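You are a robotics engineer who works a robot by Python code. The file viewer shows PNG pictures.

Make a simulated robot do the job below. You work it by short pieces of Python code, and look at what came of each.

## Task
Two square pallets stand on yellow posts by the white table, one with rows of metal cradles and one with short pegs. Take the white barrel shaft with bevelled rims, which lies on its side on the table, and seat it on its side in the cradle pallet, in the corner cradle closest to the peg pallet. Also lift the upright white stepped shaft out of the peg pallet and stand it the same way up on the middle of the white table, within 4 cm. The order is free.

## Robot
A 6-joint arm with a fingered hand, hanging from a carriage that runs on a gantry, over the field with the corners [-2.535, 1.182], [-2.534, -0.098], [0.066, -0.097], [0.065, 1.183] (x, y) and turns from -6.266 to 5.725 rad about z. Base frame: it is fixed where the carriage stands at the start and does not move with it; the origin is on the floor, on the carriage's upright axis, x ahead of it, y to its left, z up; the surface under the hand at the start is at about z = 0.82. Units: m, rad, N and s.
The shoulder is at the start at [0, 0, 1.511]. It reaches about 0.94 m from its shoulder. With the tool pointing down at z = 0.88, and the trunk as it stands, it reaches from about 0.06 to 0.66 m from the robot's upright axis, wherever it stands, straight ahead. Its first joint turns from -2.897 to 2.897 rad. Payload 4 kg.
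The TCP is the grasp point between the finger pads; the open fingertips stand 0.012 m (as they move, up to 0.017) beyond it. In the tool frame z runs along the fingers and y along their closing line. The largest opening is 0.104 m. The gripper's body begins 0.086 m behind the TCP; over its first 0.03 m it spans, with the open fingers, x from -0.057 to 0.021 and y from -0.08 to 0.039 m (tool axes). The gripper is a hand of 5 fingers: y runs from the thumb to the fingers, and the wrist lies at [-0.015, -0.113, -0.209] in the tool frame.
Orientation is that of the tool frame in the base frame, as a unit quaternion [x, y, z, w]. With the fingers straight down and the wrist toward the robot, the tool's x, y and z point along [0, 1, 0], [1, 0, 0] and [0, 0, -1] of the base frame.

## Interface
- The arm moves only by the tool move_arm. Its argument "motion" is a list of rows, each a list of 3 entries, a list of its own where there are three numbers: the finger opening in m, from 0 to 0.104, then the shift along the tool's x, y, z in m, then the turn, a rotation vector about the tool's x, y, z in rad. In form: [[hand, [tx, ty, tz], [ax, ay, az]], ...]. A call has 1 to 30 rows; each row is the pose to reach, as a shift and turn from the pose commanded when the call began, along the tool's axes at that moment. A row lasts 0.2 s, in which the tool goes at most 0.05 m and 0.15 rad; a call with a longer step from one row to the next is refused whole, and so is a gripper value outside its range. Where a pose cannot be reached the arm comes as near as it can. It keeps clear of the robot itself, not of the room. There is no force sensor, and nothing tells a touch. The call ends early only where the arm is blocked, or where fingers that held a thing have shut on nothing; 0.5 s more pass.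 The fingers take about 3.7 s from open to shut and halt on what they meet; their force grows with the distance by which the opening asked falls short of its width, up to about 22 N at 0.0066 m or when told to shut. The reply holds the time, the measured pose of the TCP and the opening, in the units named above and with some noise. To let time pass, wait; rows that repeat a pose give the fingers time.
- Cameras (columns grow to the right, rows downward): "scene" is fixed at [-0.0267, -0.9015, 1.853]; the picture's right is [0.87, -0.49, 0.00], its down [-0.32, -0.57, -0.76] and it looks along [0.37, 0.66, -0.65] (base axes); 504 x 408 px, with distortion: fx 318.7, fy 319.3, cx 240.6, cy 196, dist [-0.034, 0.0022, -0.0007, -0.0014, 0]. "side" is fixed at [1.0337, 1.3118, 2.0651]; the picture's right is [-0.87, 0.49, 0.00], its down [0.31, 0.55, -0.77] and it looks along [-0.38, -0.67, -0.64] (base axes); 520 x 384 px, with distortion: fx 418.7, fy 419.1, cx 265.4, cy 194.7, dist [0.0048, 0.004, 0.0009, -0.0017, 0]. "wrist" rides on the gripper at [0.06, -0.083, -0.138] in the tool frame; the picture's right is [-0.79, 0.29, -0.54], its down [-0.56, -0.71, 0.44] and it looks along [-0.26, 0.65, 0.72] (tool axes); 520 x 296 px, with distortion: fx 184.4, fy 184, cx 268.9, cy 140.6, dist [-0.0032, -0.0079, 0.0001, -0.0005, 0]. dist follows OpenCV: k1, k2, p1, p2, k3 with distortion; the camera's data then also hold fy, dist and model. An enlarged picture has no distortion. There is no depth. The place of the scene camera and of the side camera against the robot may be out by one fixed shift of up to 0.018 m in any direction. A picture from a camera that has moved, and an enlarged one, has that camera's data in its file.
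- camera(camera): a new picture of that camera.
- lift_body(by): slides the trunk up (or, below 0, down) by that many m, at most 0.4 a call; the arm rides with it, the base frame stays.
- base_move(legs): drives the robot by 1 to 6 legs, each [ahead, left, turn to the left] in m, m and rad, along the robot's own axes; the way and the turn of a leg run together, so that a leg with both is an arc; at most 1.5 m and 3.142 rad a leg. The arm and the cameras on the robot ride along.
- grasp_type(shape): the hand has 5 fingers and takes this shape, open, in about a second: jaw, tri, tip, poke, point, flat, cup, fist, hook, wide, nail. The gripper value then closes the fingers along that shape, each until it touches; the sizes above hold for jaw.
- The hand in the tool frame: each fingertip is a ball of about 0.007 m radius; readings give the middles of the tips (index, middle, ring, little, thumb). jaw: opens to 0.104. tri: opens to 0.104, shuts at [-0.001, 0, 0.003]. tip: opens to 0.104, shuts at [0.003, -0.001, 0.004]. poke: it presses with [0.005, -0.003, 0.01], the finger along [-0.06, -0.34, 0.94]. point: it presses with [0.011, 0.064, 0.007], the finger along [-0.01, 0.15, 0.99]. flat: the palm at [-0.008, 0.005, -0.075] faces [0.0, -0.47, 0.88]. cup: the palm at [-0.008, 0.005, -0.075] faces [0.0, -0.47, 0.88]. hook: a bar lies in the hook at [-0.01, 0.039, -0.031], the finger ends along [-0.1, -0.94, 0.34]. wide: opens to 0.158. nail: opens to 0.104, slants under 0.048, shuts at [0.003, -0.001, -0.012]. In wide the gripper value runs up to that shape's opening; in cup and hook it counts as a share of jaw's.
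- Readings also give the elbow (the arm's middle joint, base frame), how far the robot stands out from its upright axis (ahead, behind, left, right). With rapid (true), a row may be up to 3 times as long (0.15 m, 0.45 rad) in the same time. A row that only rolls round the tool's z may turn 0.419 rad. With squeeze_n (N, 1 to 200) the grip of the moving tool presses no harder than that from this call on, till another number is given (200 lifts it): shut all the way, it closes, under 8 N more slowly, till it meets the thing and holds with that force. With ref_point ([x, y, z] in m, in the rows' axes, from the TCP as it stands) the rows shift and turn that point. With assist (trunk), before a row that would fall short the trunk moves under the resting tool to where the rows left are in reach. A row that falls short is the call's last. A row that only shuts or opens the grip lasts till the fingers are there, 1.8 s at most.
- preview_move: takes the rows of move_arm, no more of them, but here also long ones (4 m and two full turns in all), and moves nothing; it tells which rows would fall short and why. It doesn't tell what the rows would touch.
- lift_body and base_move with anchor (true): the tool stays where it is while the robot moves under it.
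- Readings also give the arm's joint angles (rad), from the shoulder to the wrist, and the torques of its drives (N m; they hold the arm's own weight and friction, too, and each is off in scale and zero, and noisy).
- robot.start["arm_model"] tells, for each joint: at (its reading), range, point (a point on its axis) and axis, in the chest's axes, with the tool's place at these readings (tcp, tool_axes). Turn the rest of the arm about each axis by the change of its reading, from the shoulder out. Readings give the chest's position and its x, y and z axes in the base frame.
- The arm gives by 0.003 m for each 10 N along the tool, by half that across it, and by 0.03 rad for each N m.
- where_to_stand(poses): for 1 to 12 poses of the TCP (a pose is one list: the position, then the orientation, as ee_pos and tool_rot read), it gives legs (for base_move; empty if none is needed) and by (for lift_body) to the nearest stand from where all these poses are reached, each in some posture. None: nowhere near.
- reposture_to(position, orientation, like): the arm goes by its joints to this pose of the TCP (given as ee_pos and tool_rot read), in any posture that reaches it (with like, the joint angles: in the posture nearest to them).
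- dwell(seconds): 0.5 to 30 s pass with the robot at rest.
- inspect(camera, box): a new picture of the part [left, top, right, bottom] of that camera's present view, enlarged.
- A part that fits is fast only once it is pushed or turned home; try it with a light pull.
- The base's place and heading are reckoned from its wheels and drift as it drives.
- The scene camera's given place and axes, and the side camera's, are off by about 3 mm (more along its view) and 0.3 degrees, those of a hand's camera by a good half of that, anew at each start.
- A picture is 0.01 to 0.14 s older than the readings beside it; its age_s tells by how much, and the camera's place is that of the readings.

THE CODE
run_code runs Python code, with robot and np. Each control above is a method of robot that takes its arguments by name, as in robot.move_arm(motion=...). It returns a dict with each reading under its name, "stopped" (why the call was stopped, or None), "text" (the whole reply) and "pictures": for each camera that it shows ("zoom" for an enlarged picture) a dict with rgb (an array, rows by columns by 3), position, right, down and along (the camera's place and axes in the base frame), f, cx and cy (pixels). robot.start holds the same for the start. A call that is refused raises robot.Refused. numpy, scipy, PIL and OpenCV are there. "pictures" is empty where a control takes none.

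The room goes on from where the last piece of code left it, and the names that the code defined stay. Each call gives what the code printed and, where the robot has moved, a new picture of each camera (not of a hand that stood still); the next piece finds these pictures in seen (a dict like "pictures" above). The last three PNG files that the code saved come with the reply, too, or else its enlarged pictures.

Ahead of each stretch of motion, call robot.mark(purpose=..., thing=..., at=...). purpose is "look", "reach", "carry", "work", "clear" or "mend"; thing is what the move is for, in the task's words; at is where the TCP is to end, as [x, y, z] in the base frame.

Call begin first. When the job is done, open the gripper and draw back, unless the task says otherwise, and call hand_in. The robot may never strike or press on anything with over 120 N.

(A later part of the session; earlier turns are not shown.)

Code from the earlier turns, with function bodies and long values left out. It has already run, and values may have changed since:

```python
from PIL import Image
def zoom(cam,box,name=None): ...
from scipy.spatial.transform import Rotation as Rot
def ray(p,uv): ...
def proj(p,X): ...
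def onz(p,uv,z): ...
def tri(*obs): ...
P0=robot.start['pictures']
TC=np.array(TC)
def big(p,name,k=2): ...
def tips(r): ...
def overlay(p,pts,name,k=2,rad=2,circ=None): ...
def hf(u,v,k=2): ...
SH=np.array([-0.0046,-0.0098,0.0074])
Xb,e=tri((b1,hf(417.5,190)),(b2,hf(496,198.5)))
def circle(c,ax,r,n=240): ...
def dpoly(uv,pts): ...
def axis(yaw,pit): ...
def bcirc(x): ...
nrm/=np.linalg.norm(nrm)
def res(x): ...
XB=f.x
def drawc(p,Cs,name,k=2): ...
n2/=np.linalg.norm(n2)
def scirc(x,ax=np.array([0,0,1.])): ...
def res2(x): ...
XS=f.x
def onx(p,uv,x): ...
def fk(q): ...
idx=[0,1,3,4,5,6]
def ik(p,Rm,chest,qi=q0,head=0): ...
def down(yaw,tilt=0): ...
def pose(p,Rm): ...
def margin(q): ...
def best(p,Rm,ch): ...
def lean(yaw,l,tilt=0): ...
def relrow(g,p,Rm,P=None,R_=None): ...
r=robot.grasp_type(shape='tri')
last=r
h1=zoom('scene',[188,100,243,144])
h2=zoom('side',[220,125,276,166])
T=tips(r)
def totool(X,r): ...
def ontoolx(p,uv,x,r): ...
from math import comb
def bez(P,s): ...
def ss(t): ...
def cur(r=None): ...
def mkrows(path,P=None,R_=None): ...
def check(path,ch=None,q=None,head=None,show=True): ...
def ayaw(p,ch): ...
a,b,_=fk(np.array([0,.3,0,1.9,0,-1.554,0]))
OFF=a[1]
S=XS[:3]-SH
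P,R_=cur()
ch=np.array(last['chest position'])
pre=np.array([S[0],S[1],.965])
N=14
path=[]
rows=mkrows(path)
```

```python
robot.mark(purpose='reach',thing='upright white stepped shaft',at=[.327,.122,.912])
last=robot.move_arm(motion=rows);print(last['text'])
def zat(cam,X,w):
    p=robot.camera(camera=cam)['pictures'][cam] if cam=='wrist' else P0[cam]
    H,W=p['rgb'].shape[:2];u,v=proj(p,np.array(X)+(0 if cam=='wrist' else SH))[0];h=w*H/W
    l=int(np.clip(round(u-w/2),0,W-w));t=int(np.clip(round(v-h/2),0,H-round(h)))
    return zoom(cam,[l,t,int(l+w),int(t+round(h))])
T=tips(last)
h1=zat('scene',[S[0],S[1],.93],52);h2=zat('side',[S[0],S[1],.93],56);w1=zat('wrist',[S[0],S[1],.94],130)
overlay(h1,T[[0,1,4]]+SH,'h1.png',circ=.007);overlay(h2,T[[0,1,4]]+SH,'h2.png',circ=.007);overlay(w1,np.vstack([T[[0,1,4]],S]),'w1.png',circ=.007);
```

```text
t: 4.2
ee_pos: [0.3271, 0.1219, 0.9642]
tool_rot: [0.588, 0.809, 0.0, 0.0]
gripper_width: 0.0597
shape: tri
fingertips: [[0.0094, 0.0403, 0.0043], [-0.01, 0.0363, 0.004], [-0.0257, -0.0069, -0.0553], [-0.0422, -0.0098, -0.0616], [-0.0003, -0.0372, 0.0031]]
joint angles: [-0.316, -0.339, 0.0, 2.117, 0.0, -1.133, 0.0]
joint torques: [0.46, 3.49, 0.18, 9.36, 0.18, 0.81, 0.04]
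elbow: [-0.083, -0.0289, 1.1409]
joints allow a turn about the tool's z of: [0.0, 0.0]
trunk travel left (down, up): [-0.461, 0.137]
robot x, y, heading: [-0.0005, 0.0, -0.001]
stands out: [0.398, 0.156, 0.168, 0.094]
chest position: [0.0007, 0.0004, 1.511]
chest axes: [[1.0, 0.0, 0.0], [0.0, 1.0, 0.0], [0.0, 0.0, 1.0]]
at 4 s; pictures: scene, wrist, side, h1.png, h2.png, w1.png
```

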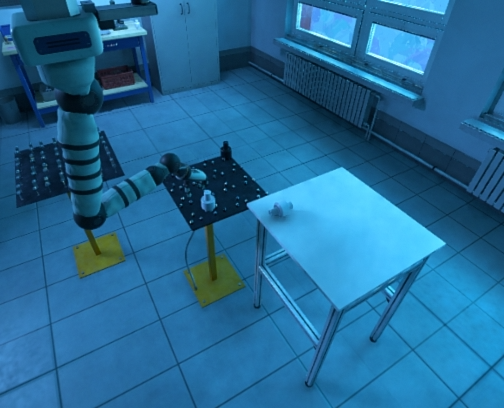

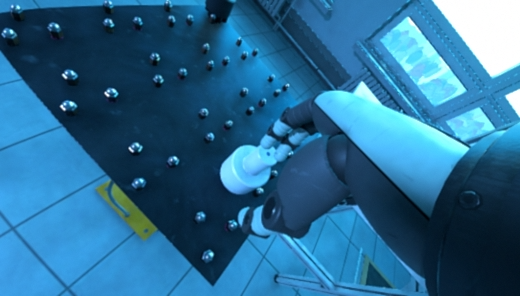

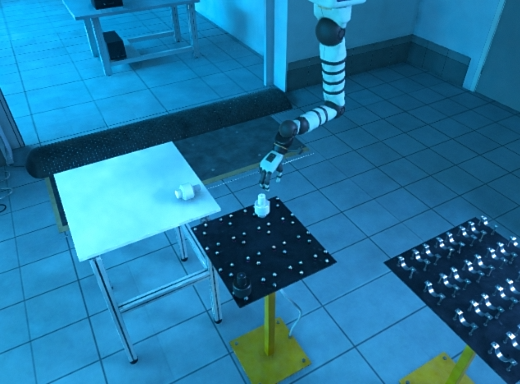

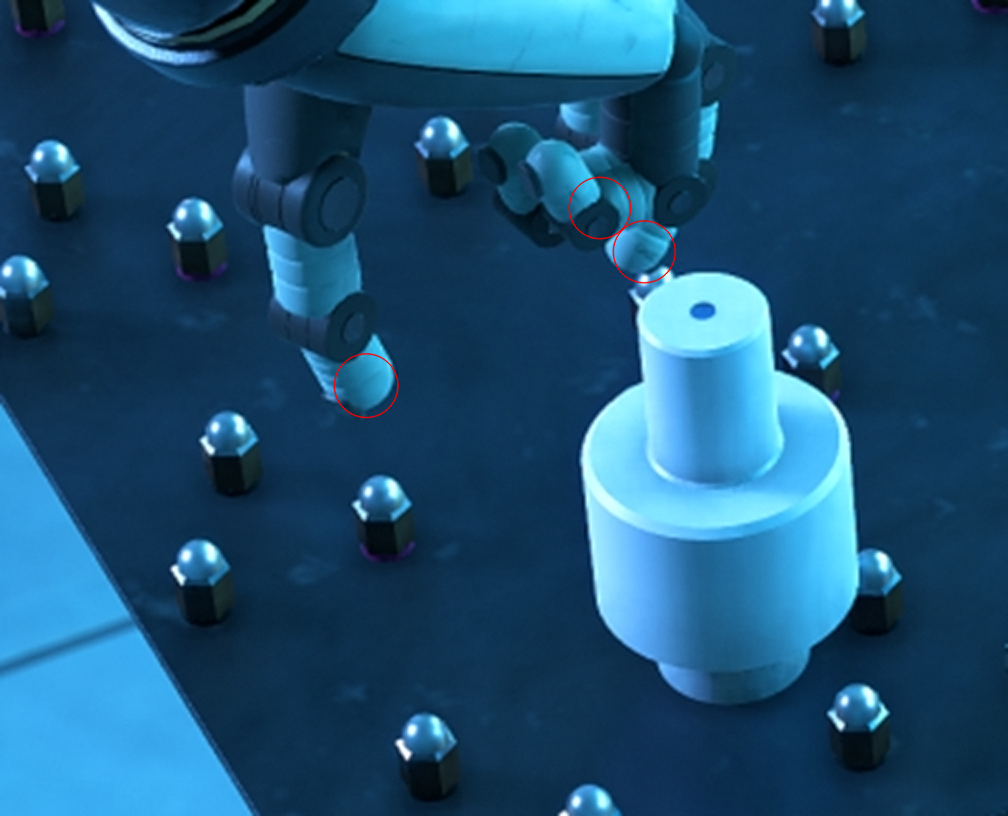

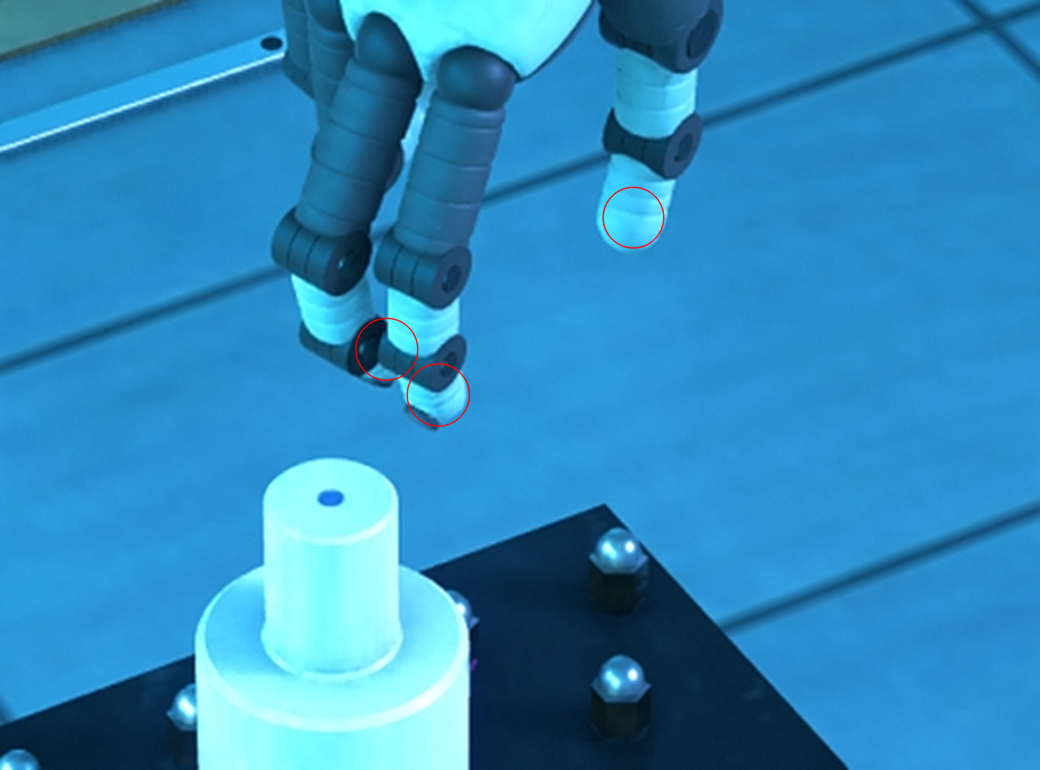

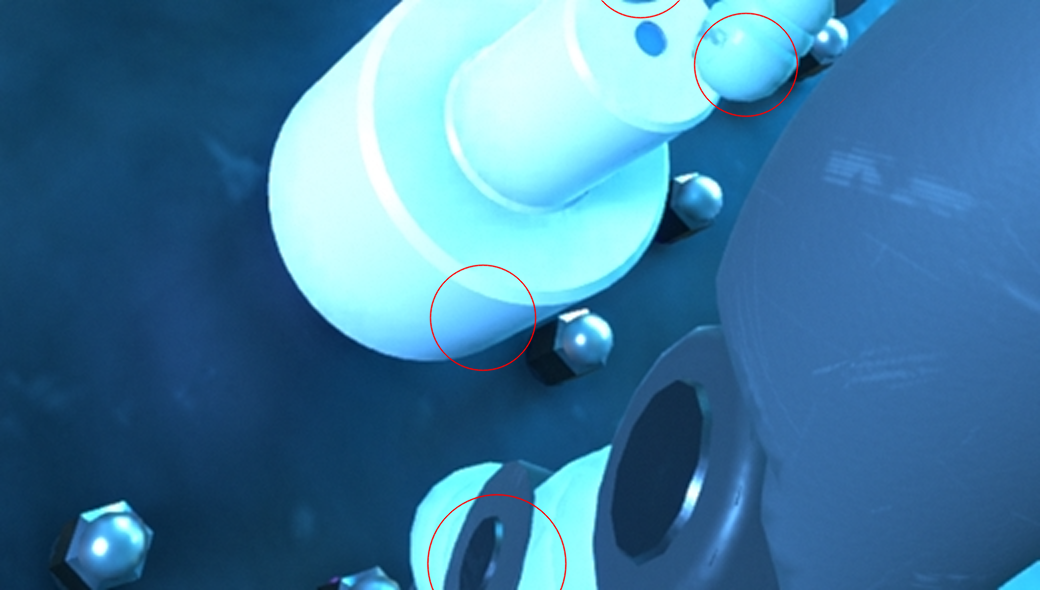

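```python
X,e=tri((h1,hf(702,311)),(h2,hf(330.5,497.5)));print(X-SH,e,'moved',X-SH-S)
S2=X-SH
o,v=ray(w1,hf(651,38));d=S2-o;print('wrist residual',d-v*(d@v))
h1=zat('scene',S2-[0,0,.05],52);h2=zat('side',S2-[0,0,.05],56)
x=XS.copy();x[:3]=X
a=drawc(h1,[c+n2*x[9] for c in scirc(x).values()],'h1.png');b=drawc(h2,[c-n2*x[9] for c in scirc(x).values()],'h2.png')
s1=zoom('side',[163,176,209,210]);b2=zoom('side',[215,265,270,305])
Image.fromarray(np.hstack([drawc(s1,[c-nrm*XB[13] for c in bcirc(XB).values()],None,1),overlay(b2,Xb,None,1)])).save('o.png')
```

```text
[0.3822 0.1316 0.9296] [0.0014638277480950505, 0.0014638277480948998] moved [ 0.0553  0.0094 -0.    ]
wrist residual [0.0002 0.0001 0.0001]
at 4 s; pictures: h1.png, h2.png, o.png
```

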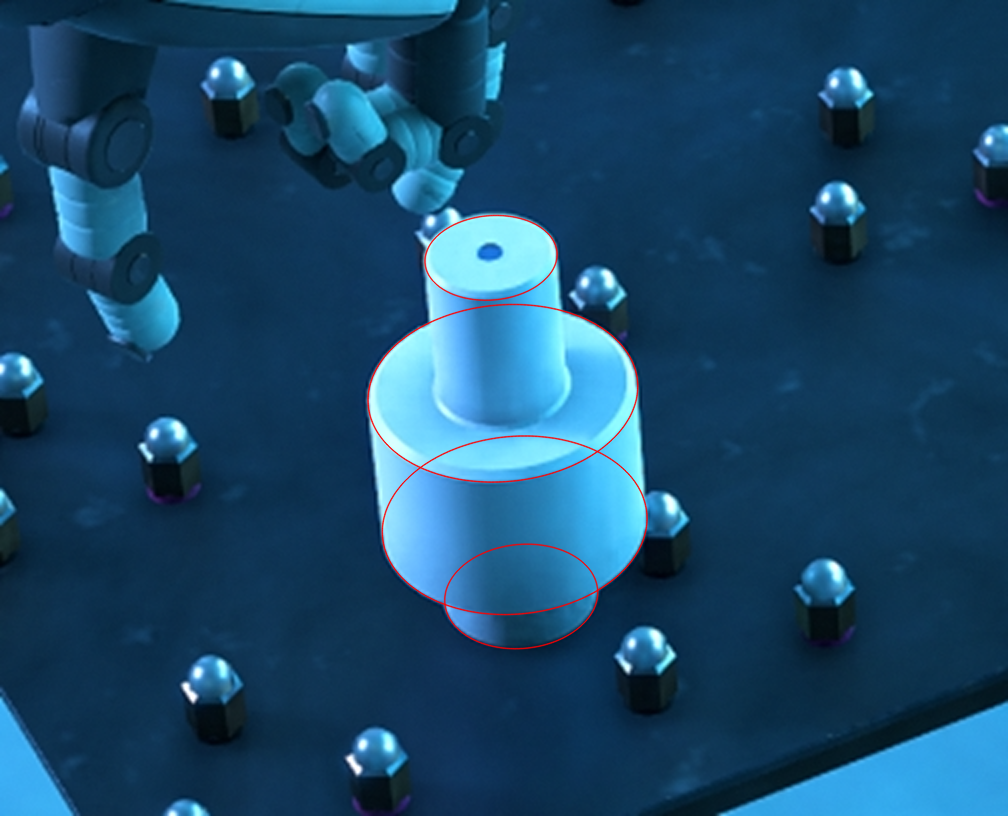

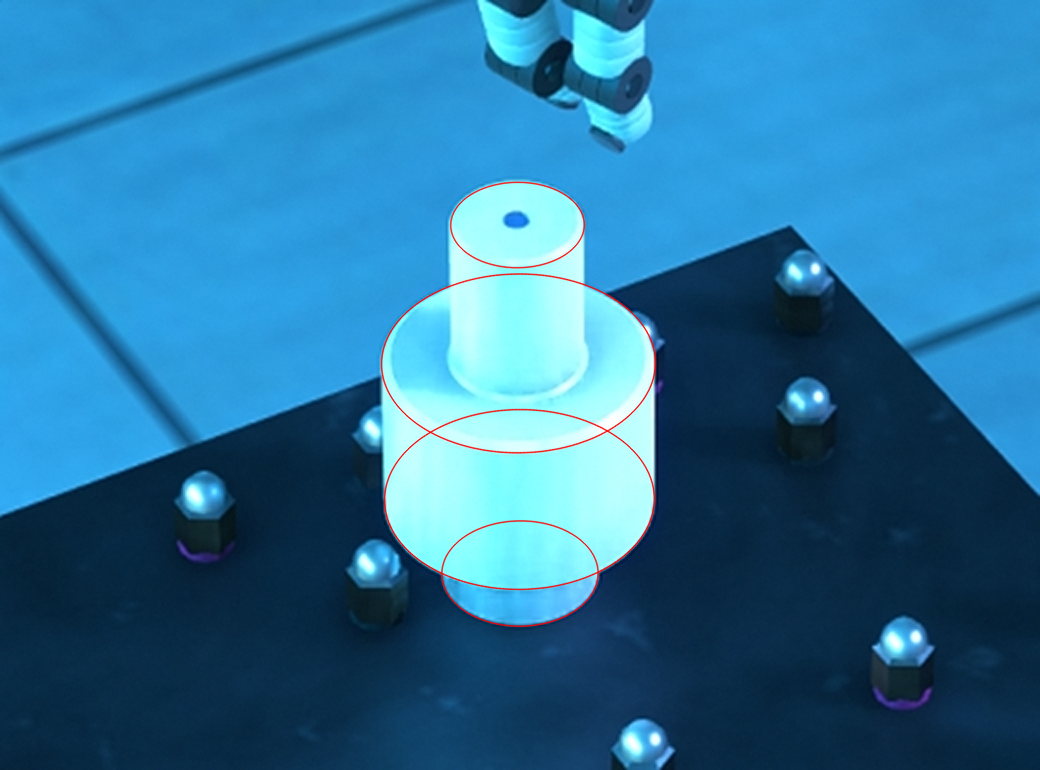

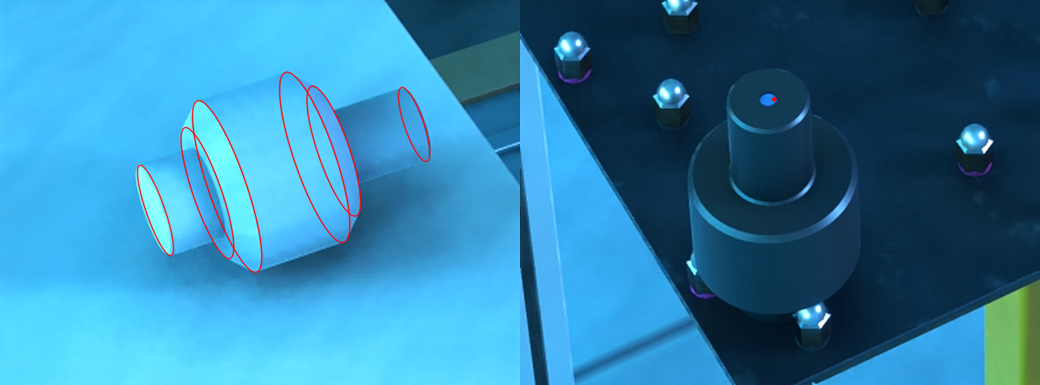

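```python
P,R_=cur();ch=np.array(last['chest position'])
yS=ayaw(S2,ch);RS=down(yS)
G=np.array([S2[0],S2[1],.910])+RS[:,0]*.001
N=8;path=[]
for i in range(1,N+1):
    s=ss(i/N);p=bez([P,[G[0],G[1],P[2]],[G[0],G[1],P[2]-.005],G],s)
    path.append((.06 if i<6 else .06-.004*(i-5),p,down(ayaw(p,ch))))
check(path)
robot.mark(purpose='reach',thing='upright white stepped shaft',at=list(map(float,G)))
last=robot.move_arm(motion=mkrows(path));print(last['text'])
T=tips(last)
h1=zat('scene',S2-[0,0,.03],52);h2=zat('side',S2-[0,0,.03],56);w1=zat('wrist',G,130)
overlay(h1,S2+SH,'h1.png');overlay(h2,S2+SH,'h2.png');overlay(w1,S2,'w1.png');
```

```text
0.06 [0.334 0.123 0.964] step 0.0 0.0 [-0.31 -0.32  2.1   0.   -1.14 -0.  ] 0.0 elb [-0.08 -0.03  1.14]
0.06 [0.349 0.126 0.964] step 0.015 0.005 [-0.31 -0.28  2.07  0.   -1.14 -0.  ] 0.0 elb [-0.06 -0.02  1.14]
0.06 [0.364 0.129 0.961] step 0.016 0.005 [-0.3  -0.24  2.03  0.   -1.14 -0.  ] 0.0 elb [-0.05 -0.02  1.14]
0.06 [0.375 0.131 0.956] step 0.012 0.003 [-0.3  -0.21  1.99  0.   -1.13 -0.  ] 0.0 elb [-0.04 -0.01  1.14]
0.06 [0.38  0.132 0.945] step 0.012 0.001 [-0.3  -0.2   1.94  0.   -1.1  -0.  ] 0.0 elb [-0.04 -0.01  1.14]
0.056 [0.382 0.133 0.93 ] step 0.015 0.0 [-0.3  -0.2   1.9   0.   -1.05 -0.  ] 0.0 elb [-0.03 -0.01  1.14]
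0.052 [0.382 0.133 0.916] step 0.014 0.0 [-0.3  -0.2   1.85  0.   -1.01 -0.  ] 0.0 elb [-0.03 -0.01  1.14]
0.048 [0.382 0.133 0.91 ] step 0.006 0.0 [-0.3  -0.2   1.83  0.   -0.99 -0.  ] 0.0 elb [-0.03 -0.01  1.13]
t: 6.3
ee_pos: [0.3825, 0.1338, 0.9126]
tool_rot: [0.595, 0.804, 0.0, -0.001]
gripper_width: 0.0498
shape: tri
fingertips: [[0.0081, 0.0309, 0.0044], [-0.0101, 0.0314, 0.0042], [-0.0263, -0.0068, -0.0553], [-0.0422, -0.0098, -0.0616], [0.0005, -0.0317, 0.0032]]
joint angles: [-0.298, -0.19, 0.0, 1.834, 0.0, -0.998, 0.002]
joint torques: [0.13, 6.6, 0.22, 9.29, 0.16, 0.84, 0.04]
elbow: [-0.033, -0.0113, 1.1377]
joints allow a turn about the tool's z of: [0.698, -0.873]
trunk travel left (down, up): [-0.461, 0.137]
robot x, y, heading: [-0.0005, 0.0, -0.001]
stands out: [0.452, 0.098, 0.18, 0.094]
chest position: [0.0007, 0.0004, 1.511]
chest axes: [[1.0, 0.0, 0.0], [0.0, 1.0, 0.0], [0.0, 0.0, 1.0]]
at 6 s; pictures: scene, wrist, side, h1.png, h2.png, w1.png
```

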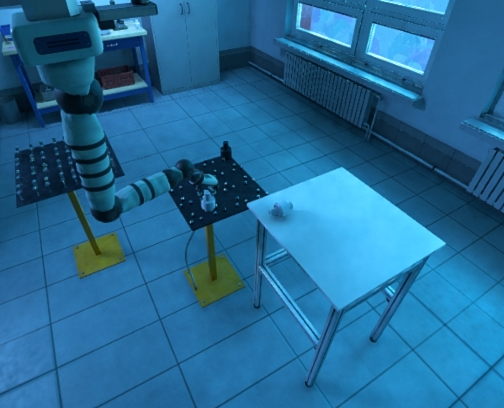

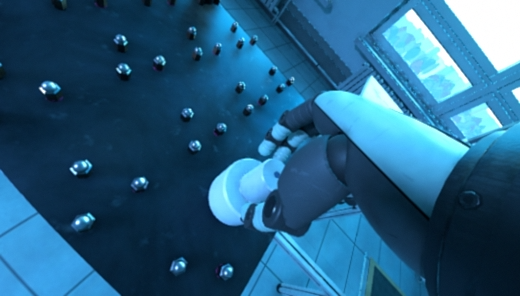

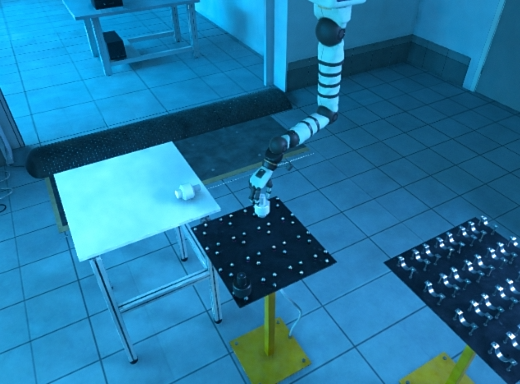

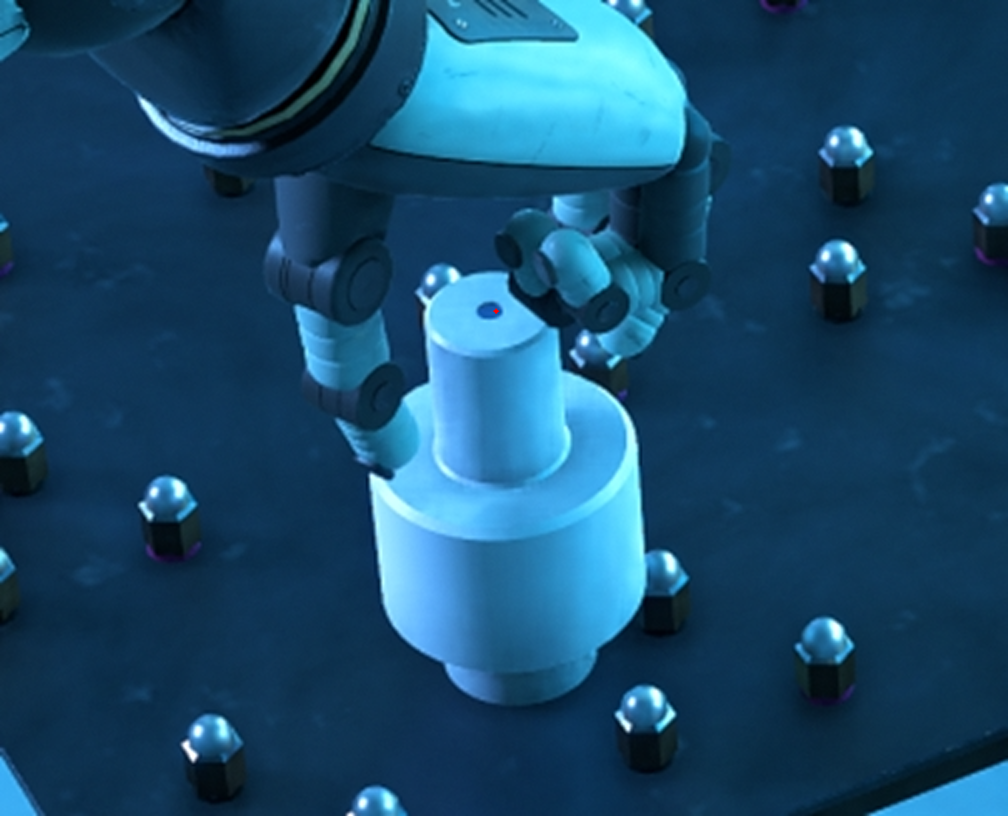

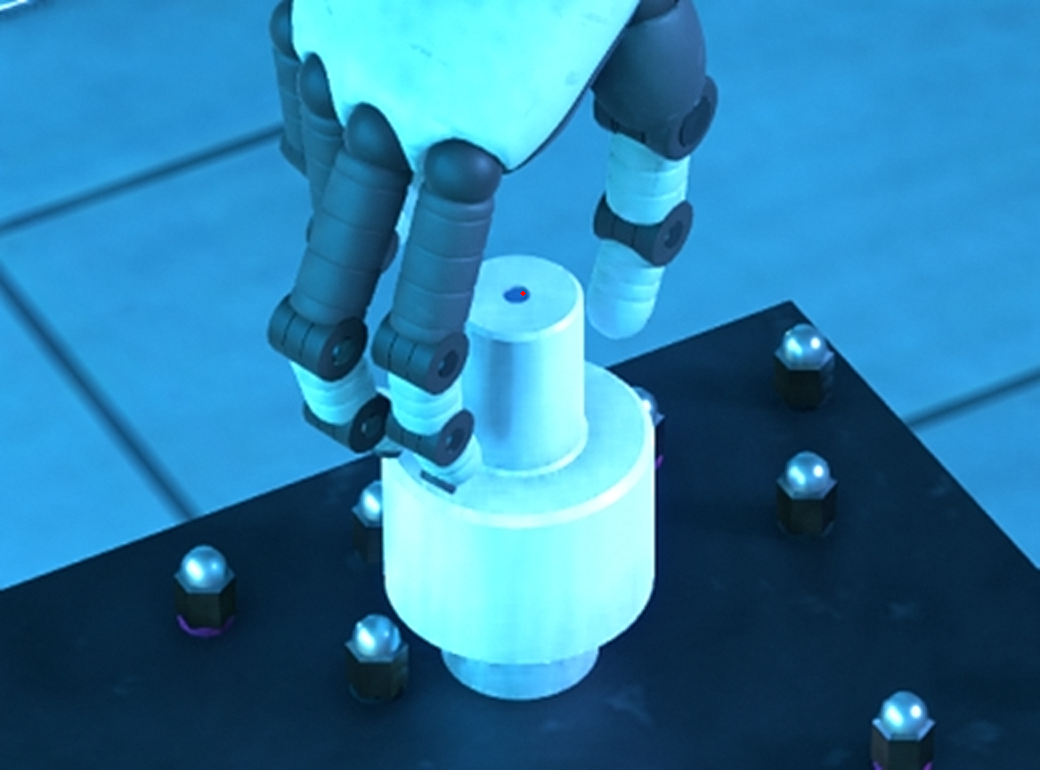

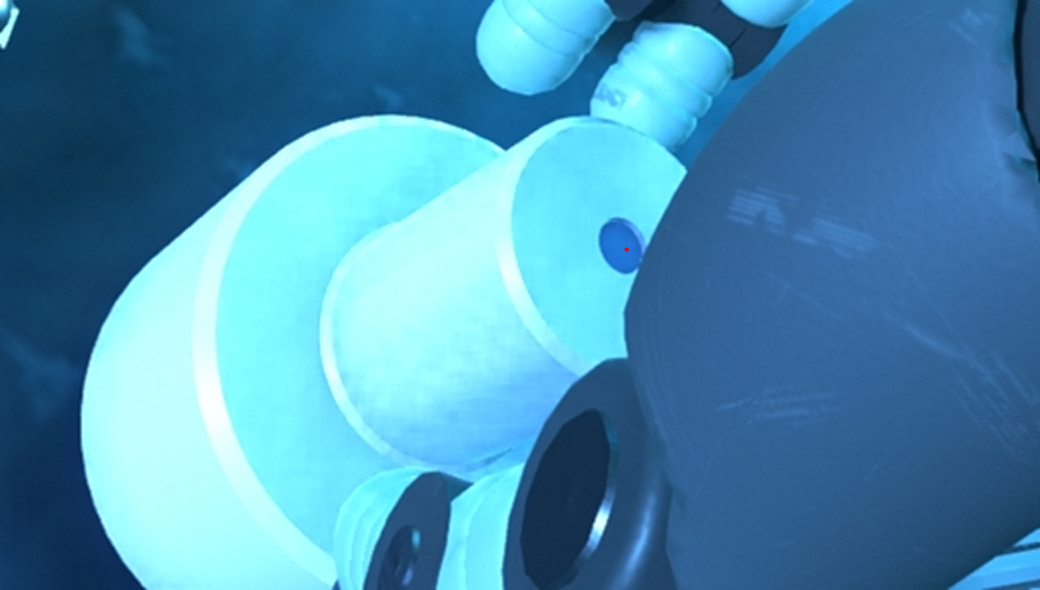

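```python
last=robot.move_arm(motion=[[0.015,[0,0,0],[0,0,0]]]);print(last['text'])
h1=zat('scene',S2-[0,0,.04],52);h2=zat('side',S2-[0,0,.04],56);w1=zat('wrist',G,130)
x=XS.copy();x[:3]=S2+SH
drawc(h1,[c+n2*x[9] for c in scirc(x).values()],'h1.png');drawc(h2,[c-n2*x[9] for c in scirc(x).values()],'h2.png');drawc(w1,[c-SH for c in scirc(x).values()],'w1.png');
```

```text
t: 7.8
ee_pos: [0.3822, 0.1338, 0.9124]
tool_rot: [0.595, 0.804, 0.0, -0.001]
gripper_width: 0.0228
shape: tri
fingertips: [[0.0081, 0.0169, 0.0037], [-0.0101, 0.0176, 0.0029], [-0.0256, -0.0075, -0.0601], [-0.0421, -0.0097, -0.0656], [0.0004, -0.0194, 0.0025]]
joint angles: [-0.298, -0.192, 0.0, 1.834, 0.0, -0.998, 0.002]
joint torques: [0.56, 7.3, 0.34, 9.75, 0.07, 0.87, 0.06]
elbow: [-0.033, -0.0113, 1.1377]
joints allow a turn about the tool's z of: [0.698, -0.873]
trunk travel left (down, up): [-0.461, 0.137]
robot x, y, heading: [-0.0005, 0.0, -0.001]
stands out: [0.442, 0.098, 0.18, 0.094]
chest position: [0.0006, 0.0004, 1.511]
chest axes: [[1.0, 0.0, -0.0001], [0.0, 1.0, 0.0], [0.0001, 0.0, 1.0]]
at 8 s; pictures: scene, wrist, side, h1.png, h2.png, w1.png
```

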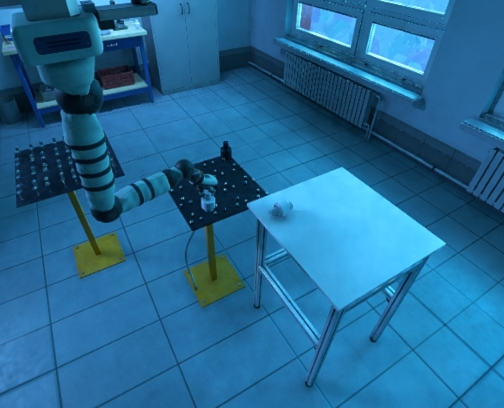

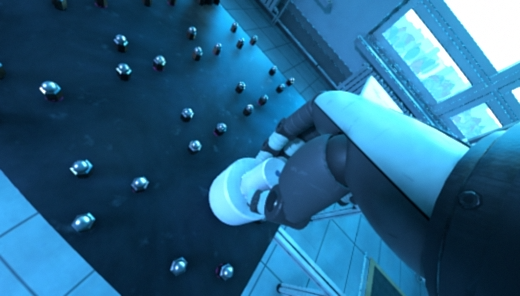

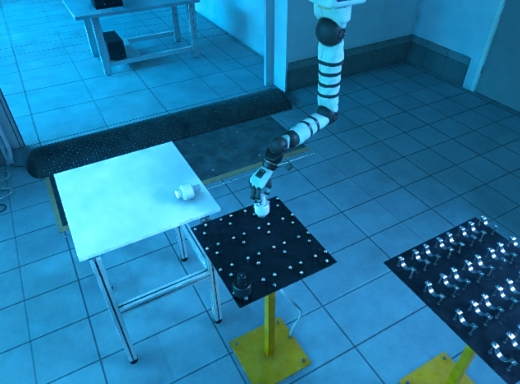

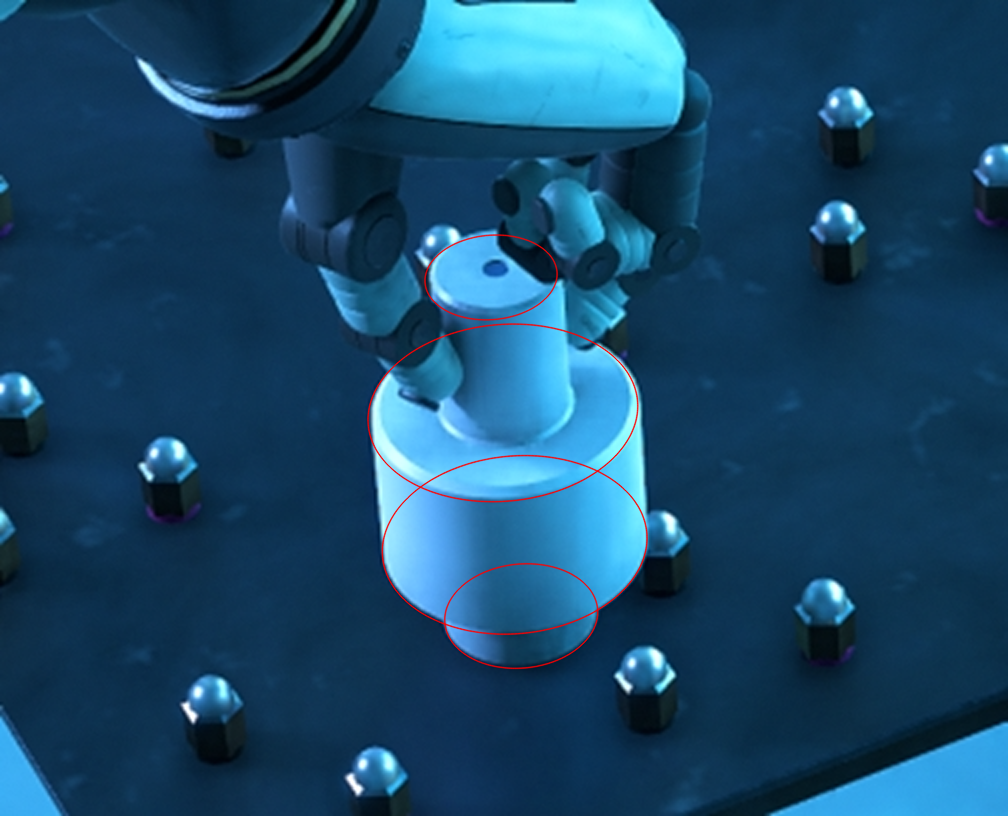

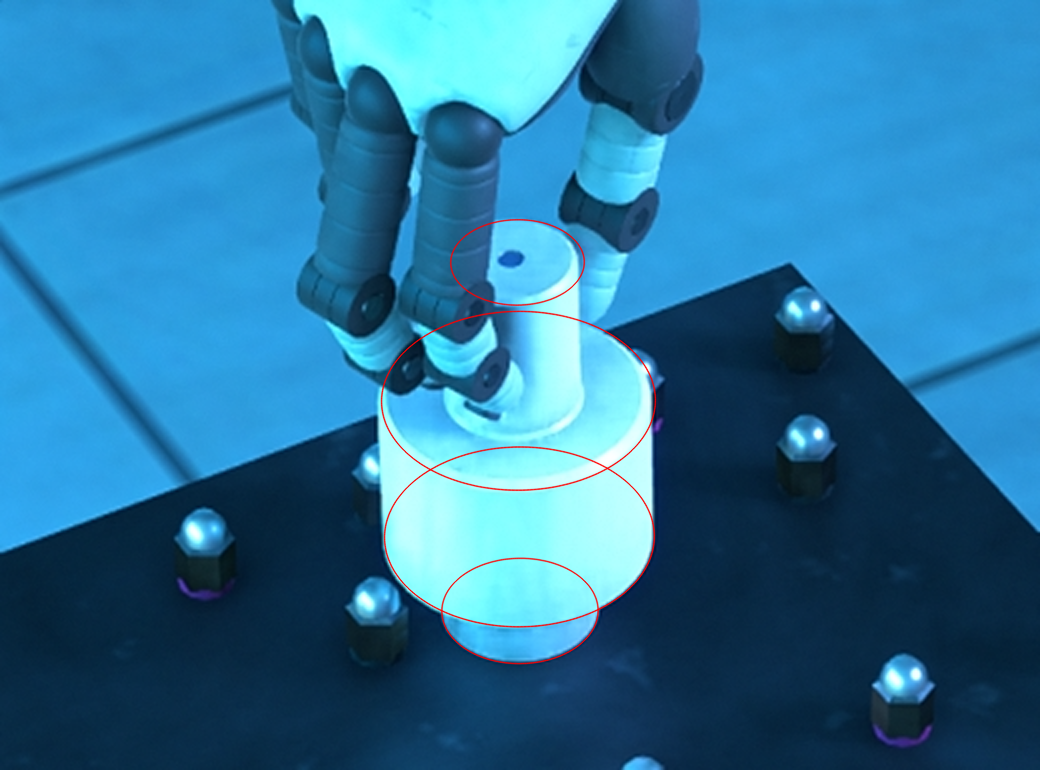

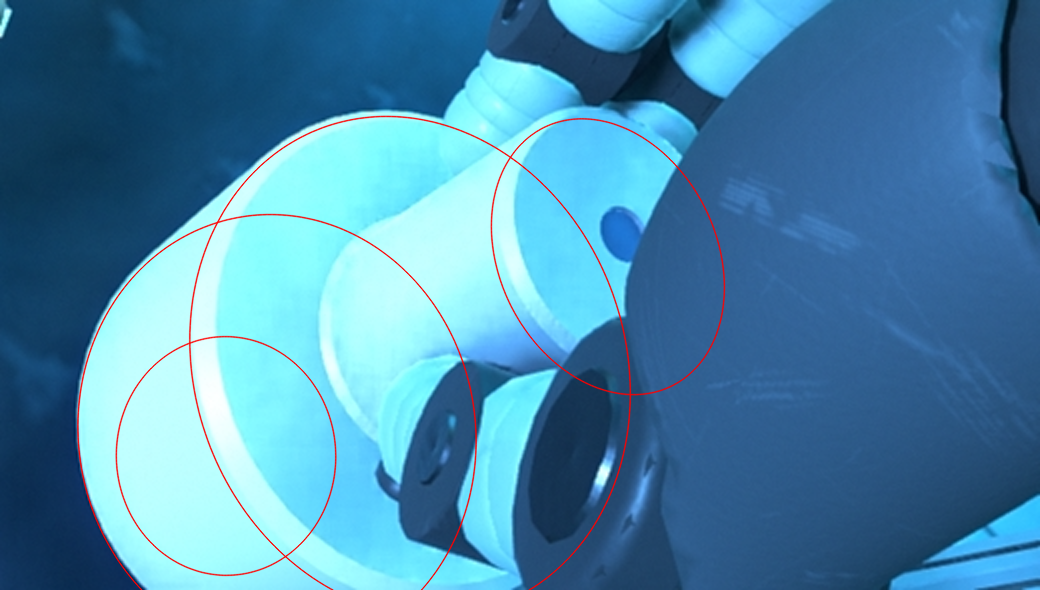

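```python
Pg,Rg=cur();ch=np.array(last['chest position']);tq0=last['joint torques'];wref=w1
M=TC.mean(0)-SH
B2=np.array([.061,-.092]);d=M[:2]-B2;E=np.r_[d/np.linalg.norm(d)*.758,1.05]
def sample(ctrl,N,ease=ss):
    u=np.linspace(0,1,600);Q=np.array([bez(ctrl,t) for t in u]);L=np.r_[0,np.cumsum(np.linalg.norm(np.diff(Q,axis=0),axis=1))]
    return [(ease(i/N),bez(ctrl,np.interp(ease(i/N)*L[-1],L,u))) for i in range(1,N+1)]
path=[(.015,p,down(ayaw(p,ch))) for s,p in sample([Pg,Pg+[0,0,.09],Pg+[0,0,.17],[.55,-.01,1.06],E],26)]
q=check(path);rows=mkrows(path)
print(robot.preview_move(motion=rows)['text'])
for cz in (1.45,1.4,1.35,1.3):
    q,e,pts=ik(E,path[-1][2],np.array([0,0,cz]),q);print(cz,q,e)
print(ik(np.r_[M[:2],.951],path[-1][2],np.r_[B2,1.3],q)[:2])
```

```text
0.015 [0.382 0.134 0.915] step 0.0 0.0 [-0.3  -0.19  1.85  0.   -1.01 -0.  ] 0.0 elb [-0.03 -0.01  1.13]
0.015 [0.382 0.134 0.922] step 0.007 0.0 [-0.3  -0.19  1.87  0.   -1.03 -0.  ] 0.0 elb [-0.03 -0.01  1.13]
0.015 [0.382 0.134 0.933] step 0.011 0.0 [-0.3  -0.19  1.9   0.   -1.06 -0.  ] 0.0 elb [-0.03 -0.01  1.13]
0.015 [0.383 0.133 0.948] step 0.015 0.001 [-0.3  -0.19  1.95  0.   -1.11 -0.  ] 0.0 elb [-0.03 -0.01  1.13]
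0.015 [0.385 0.132 0.966] step 0.018 0.005 [-0.29 -0.18  1.99  0.   -1.17 -0.  ] 0.0 elb [-0.03 -0.01  1.13]
0.015 [0.389 0.128 0.986] step 0.021 0.012 [-0.28 -0.17  2.04  0.   -1.23 -0.  ] 0.0 elb [-0.02 -0.01  1.13]
0.015 [0.398 0.12  1.007] step 0.024 0.024 [-0.26 -0.14  2.08  0.   -1.3  -0.  ] 0.0 elb [-0.01 -0.    1.13]
0.015 [0.413 0.108 1.025] step 0.026 0.037 [-0.22 -0.09  2.09  0.   -1.35 -0.  ] 0.0 elb [0.   0.   1.13]
0.015 [0.432 0.092 1.038] step 0.028 0.045 [-0.18 -0.04  2.08  0.   -1.39 -0.  ] 0.0 elb [0.02 0.   1.13]
0.015 [0.454 0.073 1.047] step 0.03 0.047 [-0.13  0.01  2.05  0.01 -1.42 -0.  ] 0.0 elb [0.04 0.01 1.14]
0.015 [0.477 0.054 1.052] step 0.031 0.046 [-0.08  0.07  2.    0.01 -1.43 -0.  ] 0.0 elb [0.06 0.01 1.14]
0.015 [0.501 0.034 1.056] step 0.032 0.044 [-0.04  0.13  1.94  0.   -1.42 -0.  ] 0.0 elb [0.09 0.   1.14]
0.015 [0.525 0.013 1.058] step 0.032 0.041 [ 0.    0.19  1.87  0.   -1.41 -0.  ] 0.0 elb [0.11 0.   1.15]
0.015 [ 0.55  -0.007  1.058] step 0.032 0.037 [ 0.04  0.25  1.79  0.   -1.39 -0.  ] 0.0 elb [ 0.13 -0.    1.16]
0.015 [ 0.574 -0.027  1.058] step 0.032 0.033 [ 0.07  0.31  1.69  0.   -1.36 -0.  ] 0.0 elb [ 0.15 -0.01  1.16]
0.015 [ 0.598 -0.047  1.058] step 0.031 0.03 [ 0.1   0.38  1.6   0.   -1.33 -0.  ] 0.0 elb [ 0.17 -0.02  1.18]
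0.015 [ 0.621 -0.065  1.057] step 0.03 0.026 [ 0.13  0.44  1.49  0.   -1.29 -0.  ] 0.0 elb [ 0.19 -0.02  1.19]
0.015 [ 0.643 -0.083  1.056] step 0.028 0.023 [ 0.15  0.5   1.38  0.   -1.24 -0.  ] 0.0 elb [ 0.21 -0.03  1.2 ]
0.015 [ 0.663 -0.1    1.054] step 0.026 0.02 [ 0.17  0.57  1.27  0.   -1.19 -0.  ] 0.0 elb [ 0.23 -0.04  1.21]
0.015 [ 0.682 -0.115  1.053] step 0.024 0.017 [ 0.19  0.63  1.15  0.   -1.14 -0.  ] 0.0 elb [ 0.25 -0.05  1.23]
0.015 [ 0.699 -0.128  1.052] step 0.021 0.014 [ 0.2   0.7   1.03  0.   -1.09 -0.  ] 0.0 elb [ 0.27 -0.05  1.25]
0.015 [ 0.713 -0.14   1.052] step 0.018 0.012 [ 0.21  0.76  0.92  0.   -1.03 -0.  ] 0.0 elb [ 0.28 -0.06  1.26]
0.015 [ 0.725 -0.149  1.051] step 0.015 0.009 [ 0.22  0.82  0.8   0.   -0.97 -0.  ] 0.0 elb [ 0.29 -0.07  1.28]
0.015 [ 0.733 -0.156  1.05 ] step 0.011 0.006 [ 0.23  0.87  0.7   0.   -0.93 -0.  ] 0.0 elb [ 0.3  -0.07  1.3 ]
0.015 [ 0.739 -0.16   1.05 ] step 0.007 0.004 [ 0.23  0.91  0.63  0.   -0.89 -0.  ] 0.0 elb [ 0.31 -0.07  1.31]
0.015 [ 0.741 -0.162  1.05 ] step 0.002 0.001 [ 0.23  0.92  0.6   0.   -0.87 -0.  ] 0.0 elb [ 0.31 -0.07  1.31]
every row is in reach
fingertips at the last pose, as now bent (base frame): [[0.759, -0.16, 1.046], [0.756, -0.177, 1.047], [0.728, -0.186, 1.11], [0.721, -0.201, 1.116], [0.722, -0.158, 1.048]]
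1.45 [ 0.2348  0.9029  0.      0.8219  0.0013 -1.0791 -0.0004] 3.0741479169513824e-09
1.4 [ 0.2347  0.9254  0.      0.9313  0.0019 -1.211  -0.001 ] 8.834701956369013e-13
1.35 [ 0.2345  0.969   0.      1.0002  0.0031 -1.3234 -0.0021] 8.266616416689458e-09
1.3 [ 0.2341  1.0288  0.      1.0372  0.0071 -1.4203 -0.0057] 1.7878088506298376e-12
(array([ 0.2337,  1.0854,  0.    ,  0.6082,  0.0025, -1.0479, -0.0006]), np.float64(5.400441443108369e-13))
at 8 s; pictures: scene, wrist, side
```

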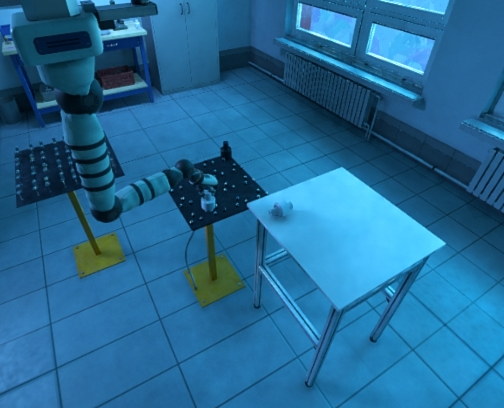

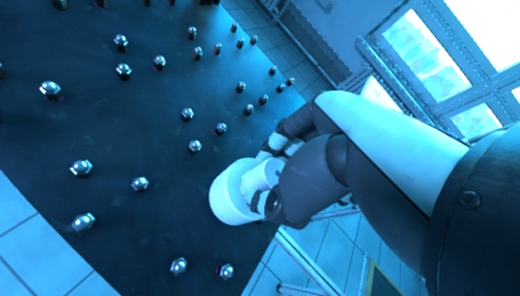

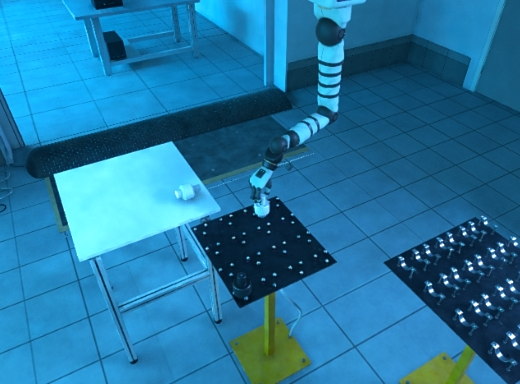

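```python
robot.mark(purpose='carry',thing='upright white stepped shaft',at=[float(M[0]),float(M[1]),.951])
last=robot.move_arm(motion=rows);print(last['text'])
def held(Xworld,Pg,Rg):
    P,R_=cur();return (np.atleast_2d(Xworld)-Pg)@Rg@R_.T+P
x=XS.copy();x[:3]=S2;CS=list(scirc(x).values())
def showS():
    P,R_=cur();C=[held(c,Pg,Rg) for c in CS]
    h1=zat('scene',P-[0,0,.04],60);h2=zat('side',P-[0,0,.04],56);w1=zat('wrist',P+[0,0,-.01],130)
    drawc(h1,[c+SH+n2*.0013 for c in C],'h1.png');drawc(h2,[c+SH-n2*.0013 for c in C],'h2.png');drawc(w1,C,'w1.png')
    return h1,h2,w1
h1,h2,w1=showS()
```

```text
t: 13.7
ee_pos: [0.7403, -0.1627, 1.0509]
tool_rot: [0.784, 0.621, 0.002, 0.0]
gripper_width: 0.0218
shape: tri
fingertips: [[0.0081, 0.0169, 0.0037], [-0.0094, 0.0181, 0.0039], [-0.0276, -0.0043, -0.0665], [-0.043, -0.0071, -0.071], [0.0004, -0.0194, 0.0025]]
joint angles: [0.237, 0.925, 0.0, 0.592, -0.009, -0.867, 0.002]
joint torques: [0.45, 29.06, 0.31, 10.36, 0.16, 1.07, 0.06]
elbow: [0.3127, -0.0763, 1.3147]
joints allow a turn about the tool's z of: [0.349, -0.175]
trunk travel left (down, up): [-0.461, 0.137]
robot x, y, heading: [-0.0005, 0.0, -0.001]
stands out: [0.795, 0.094, 0.101, 0.228]
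chest position: [0.0005, 0.0004, 1.511]
chest axes: [[1.0, 0.0, -0.0002], [0.0, 1.0, 0.0], [0.0002, 0.0, 1.0]]
at 14 s; pictures: scene, wrist, side, h1.png, h2.png, w1.png
```

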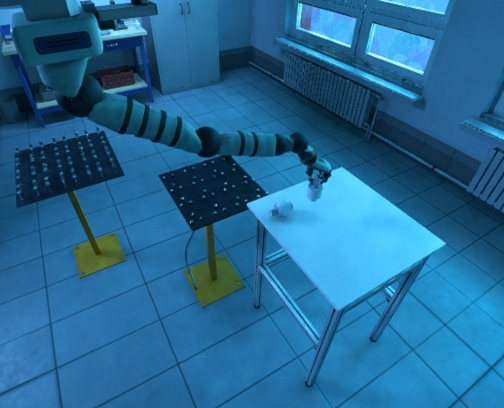

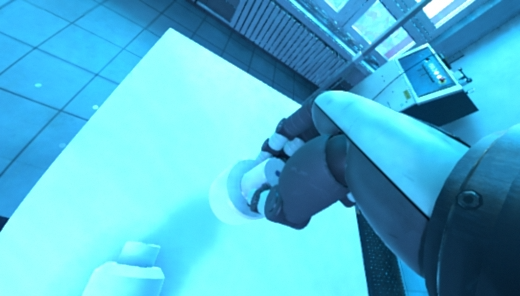

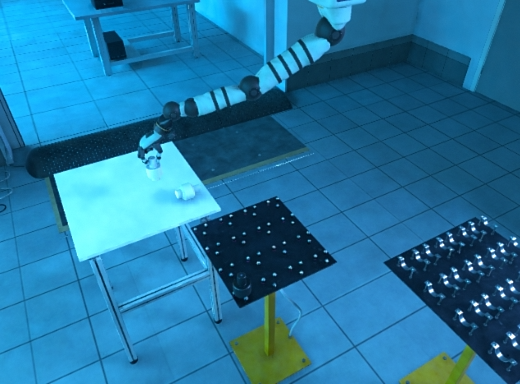

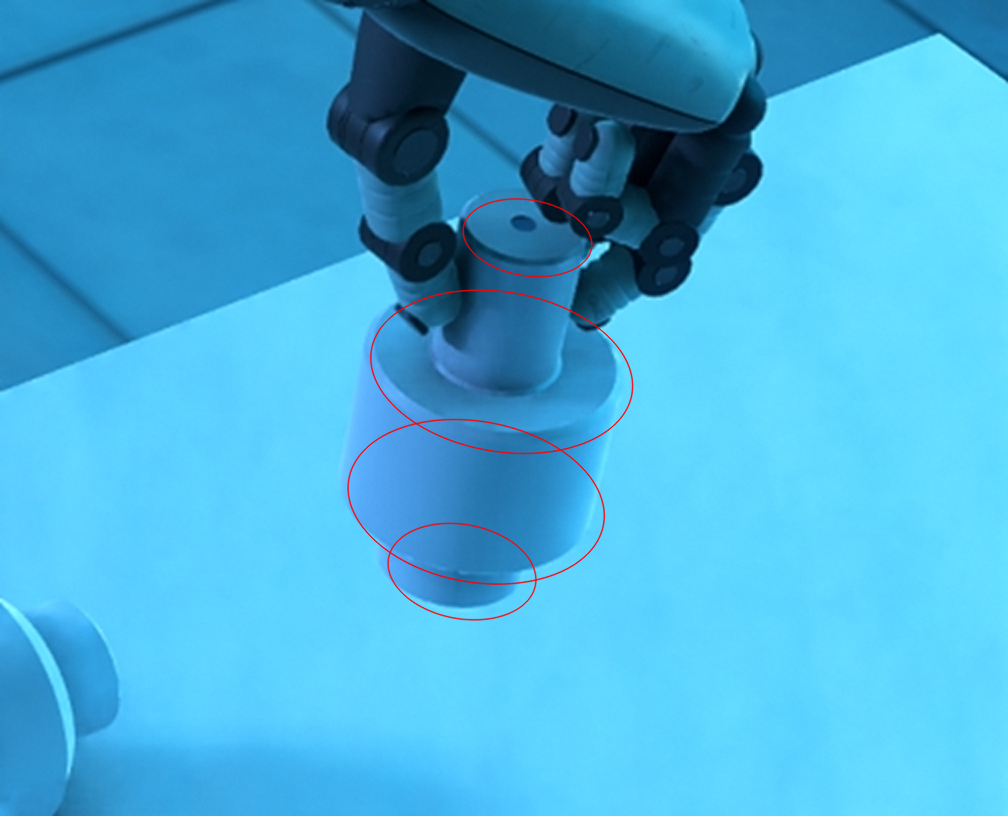

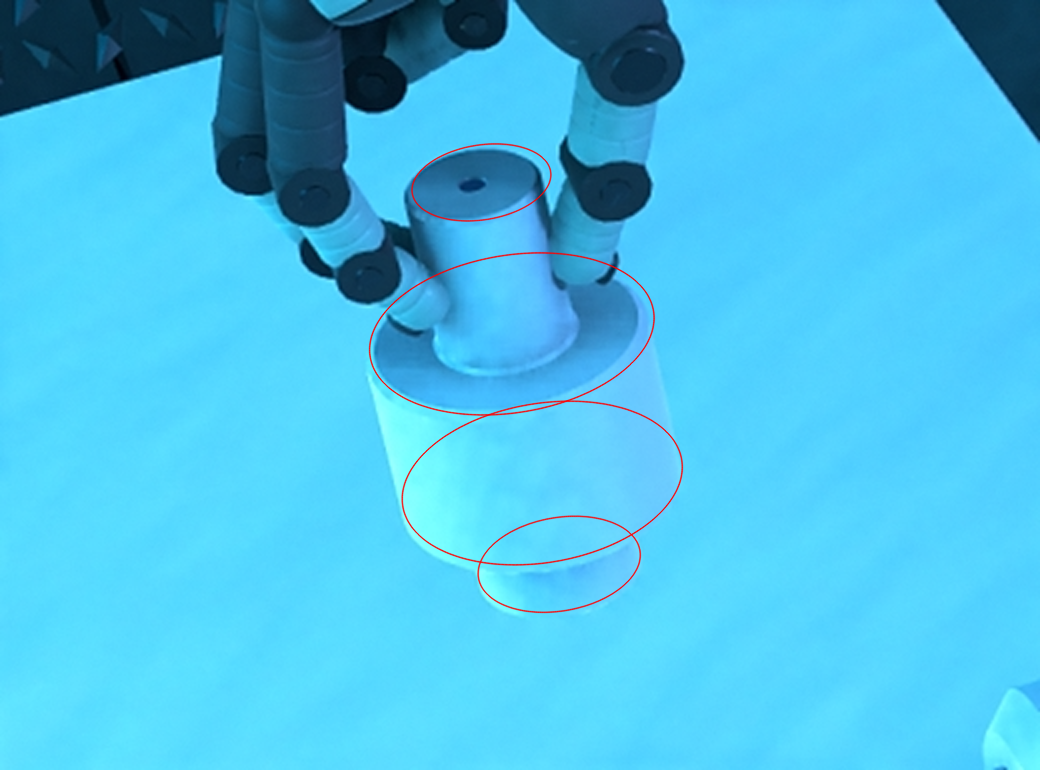

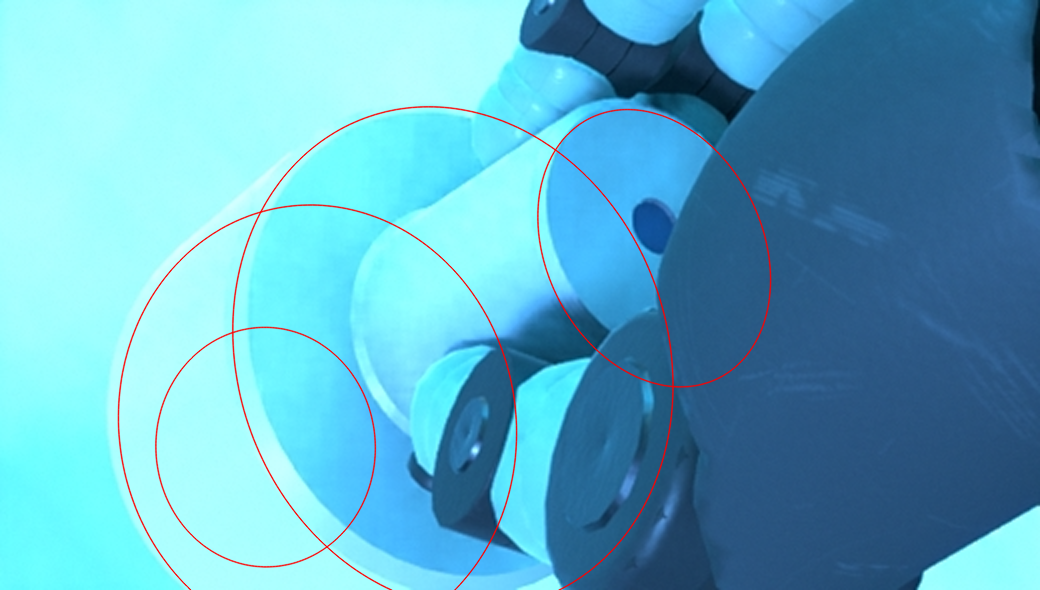

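```python
last=robot.base_move(legs=[[0.061,-0.092,0.0]]);print(last['text'])
if not last['stopped']:
    last=robot.lift_body(by=-0.2,anchor=True);print(last['text'])
h1,h2,w1=showS()
```

```text
t: 15.0
ee_pos: [0.8011, -0.2543, 1.0494]
tool_rot: [0.784, 0.621, 0.002, 0.0]
gripper_width: 0.0218
shape: tri
fingertips: [[0.0081, 0.0169, 0.0037], [-0.0094, 0.0181, 0.0039], [-0.0276, -0.0043, -0.0665], [-0.043, -0.0071, -0.071], [0.0006, -0.0198, 0.0016]]
joint angles: [0.237, 0.923, 0.0, 0.592, -0.009, -0.867, 0.002]
joint torques: [0.6, 29.36, 0.19, 10.14, 0.16, 1.12, 0.06]
elbow: [0.3735, -0.1682, 1.3137]
trunk travel left (down, up): [-0.461, 0.137]
robot x, y, heading: [0.0619, -0.0898, 0.003]
stands out: [0.795, 0.094, 0.101, 0.228]
chest position: [0.061, -0.0922, 1.5109]
chest axes: [[1.0, 0.0, -0.0002], [0.0, 1.0, 0.0001], [0.0002, -0.0001, 1.0]]
t: 18.4
ee_pos: [0.8023, -0.2545, 1.051]
tool_rot: [0.784, 0.621, 0.002, 0.0]
gripper_width: 0.0217
shape: tri
fingertips: [[0.0081, 0.0169, 0.0037], [-0.0094, 0.0181, 0.0039], [-0.0276, -0.0043, -0.0665], [-0.043, -0.0071, -0.071], [-0.0009, -0.0204, 0.0023]]
joint angles: [0.244, 1.012, 0.0, 1.031, -0.054, -1.395, 0.042]
joint torques: [0.55, 29.7, 0.22, 9.15, 0.06, 1.2, 0.12]
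elbow: [0.3889, -0.1757, 1.1443]
trunk travel left (down, up): [-0.261, 0.337]
robot x, y, heading: [0.0622, -0.0901, 0.003]
stands out: [0.796, 0.094, 0.101, 0.228]
chest position: [0.0604, -0.0912, 1.3127]
chest axes: [[1.0, -0.0001, -0.0002], [0.0001, 1.0, 0.0], [0.0002, 0.0, 1.0]]
at 18 s; pictures: scene, wrist, side, h1.png, h2.png, w1.png
```

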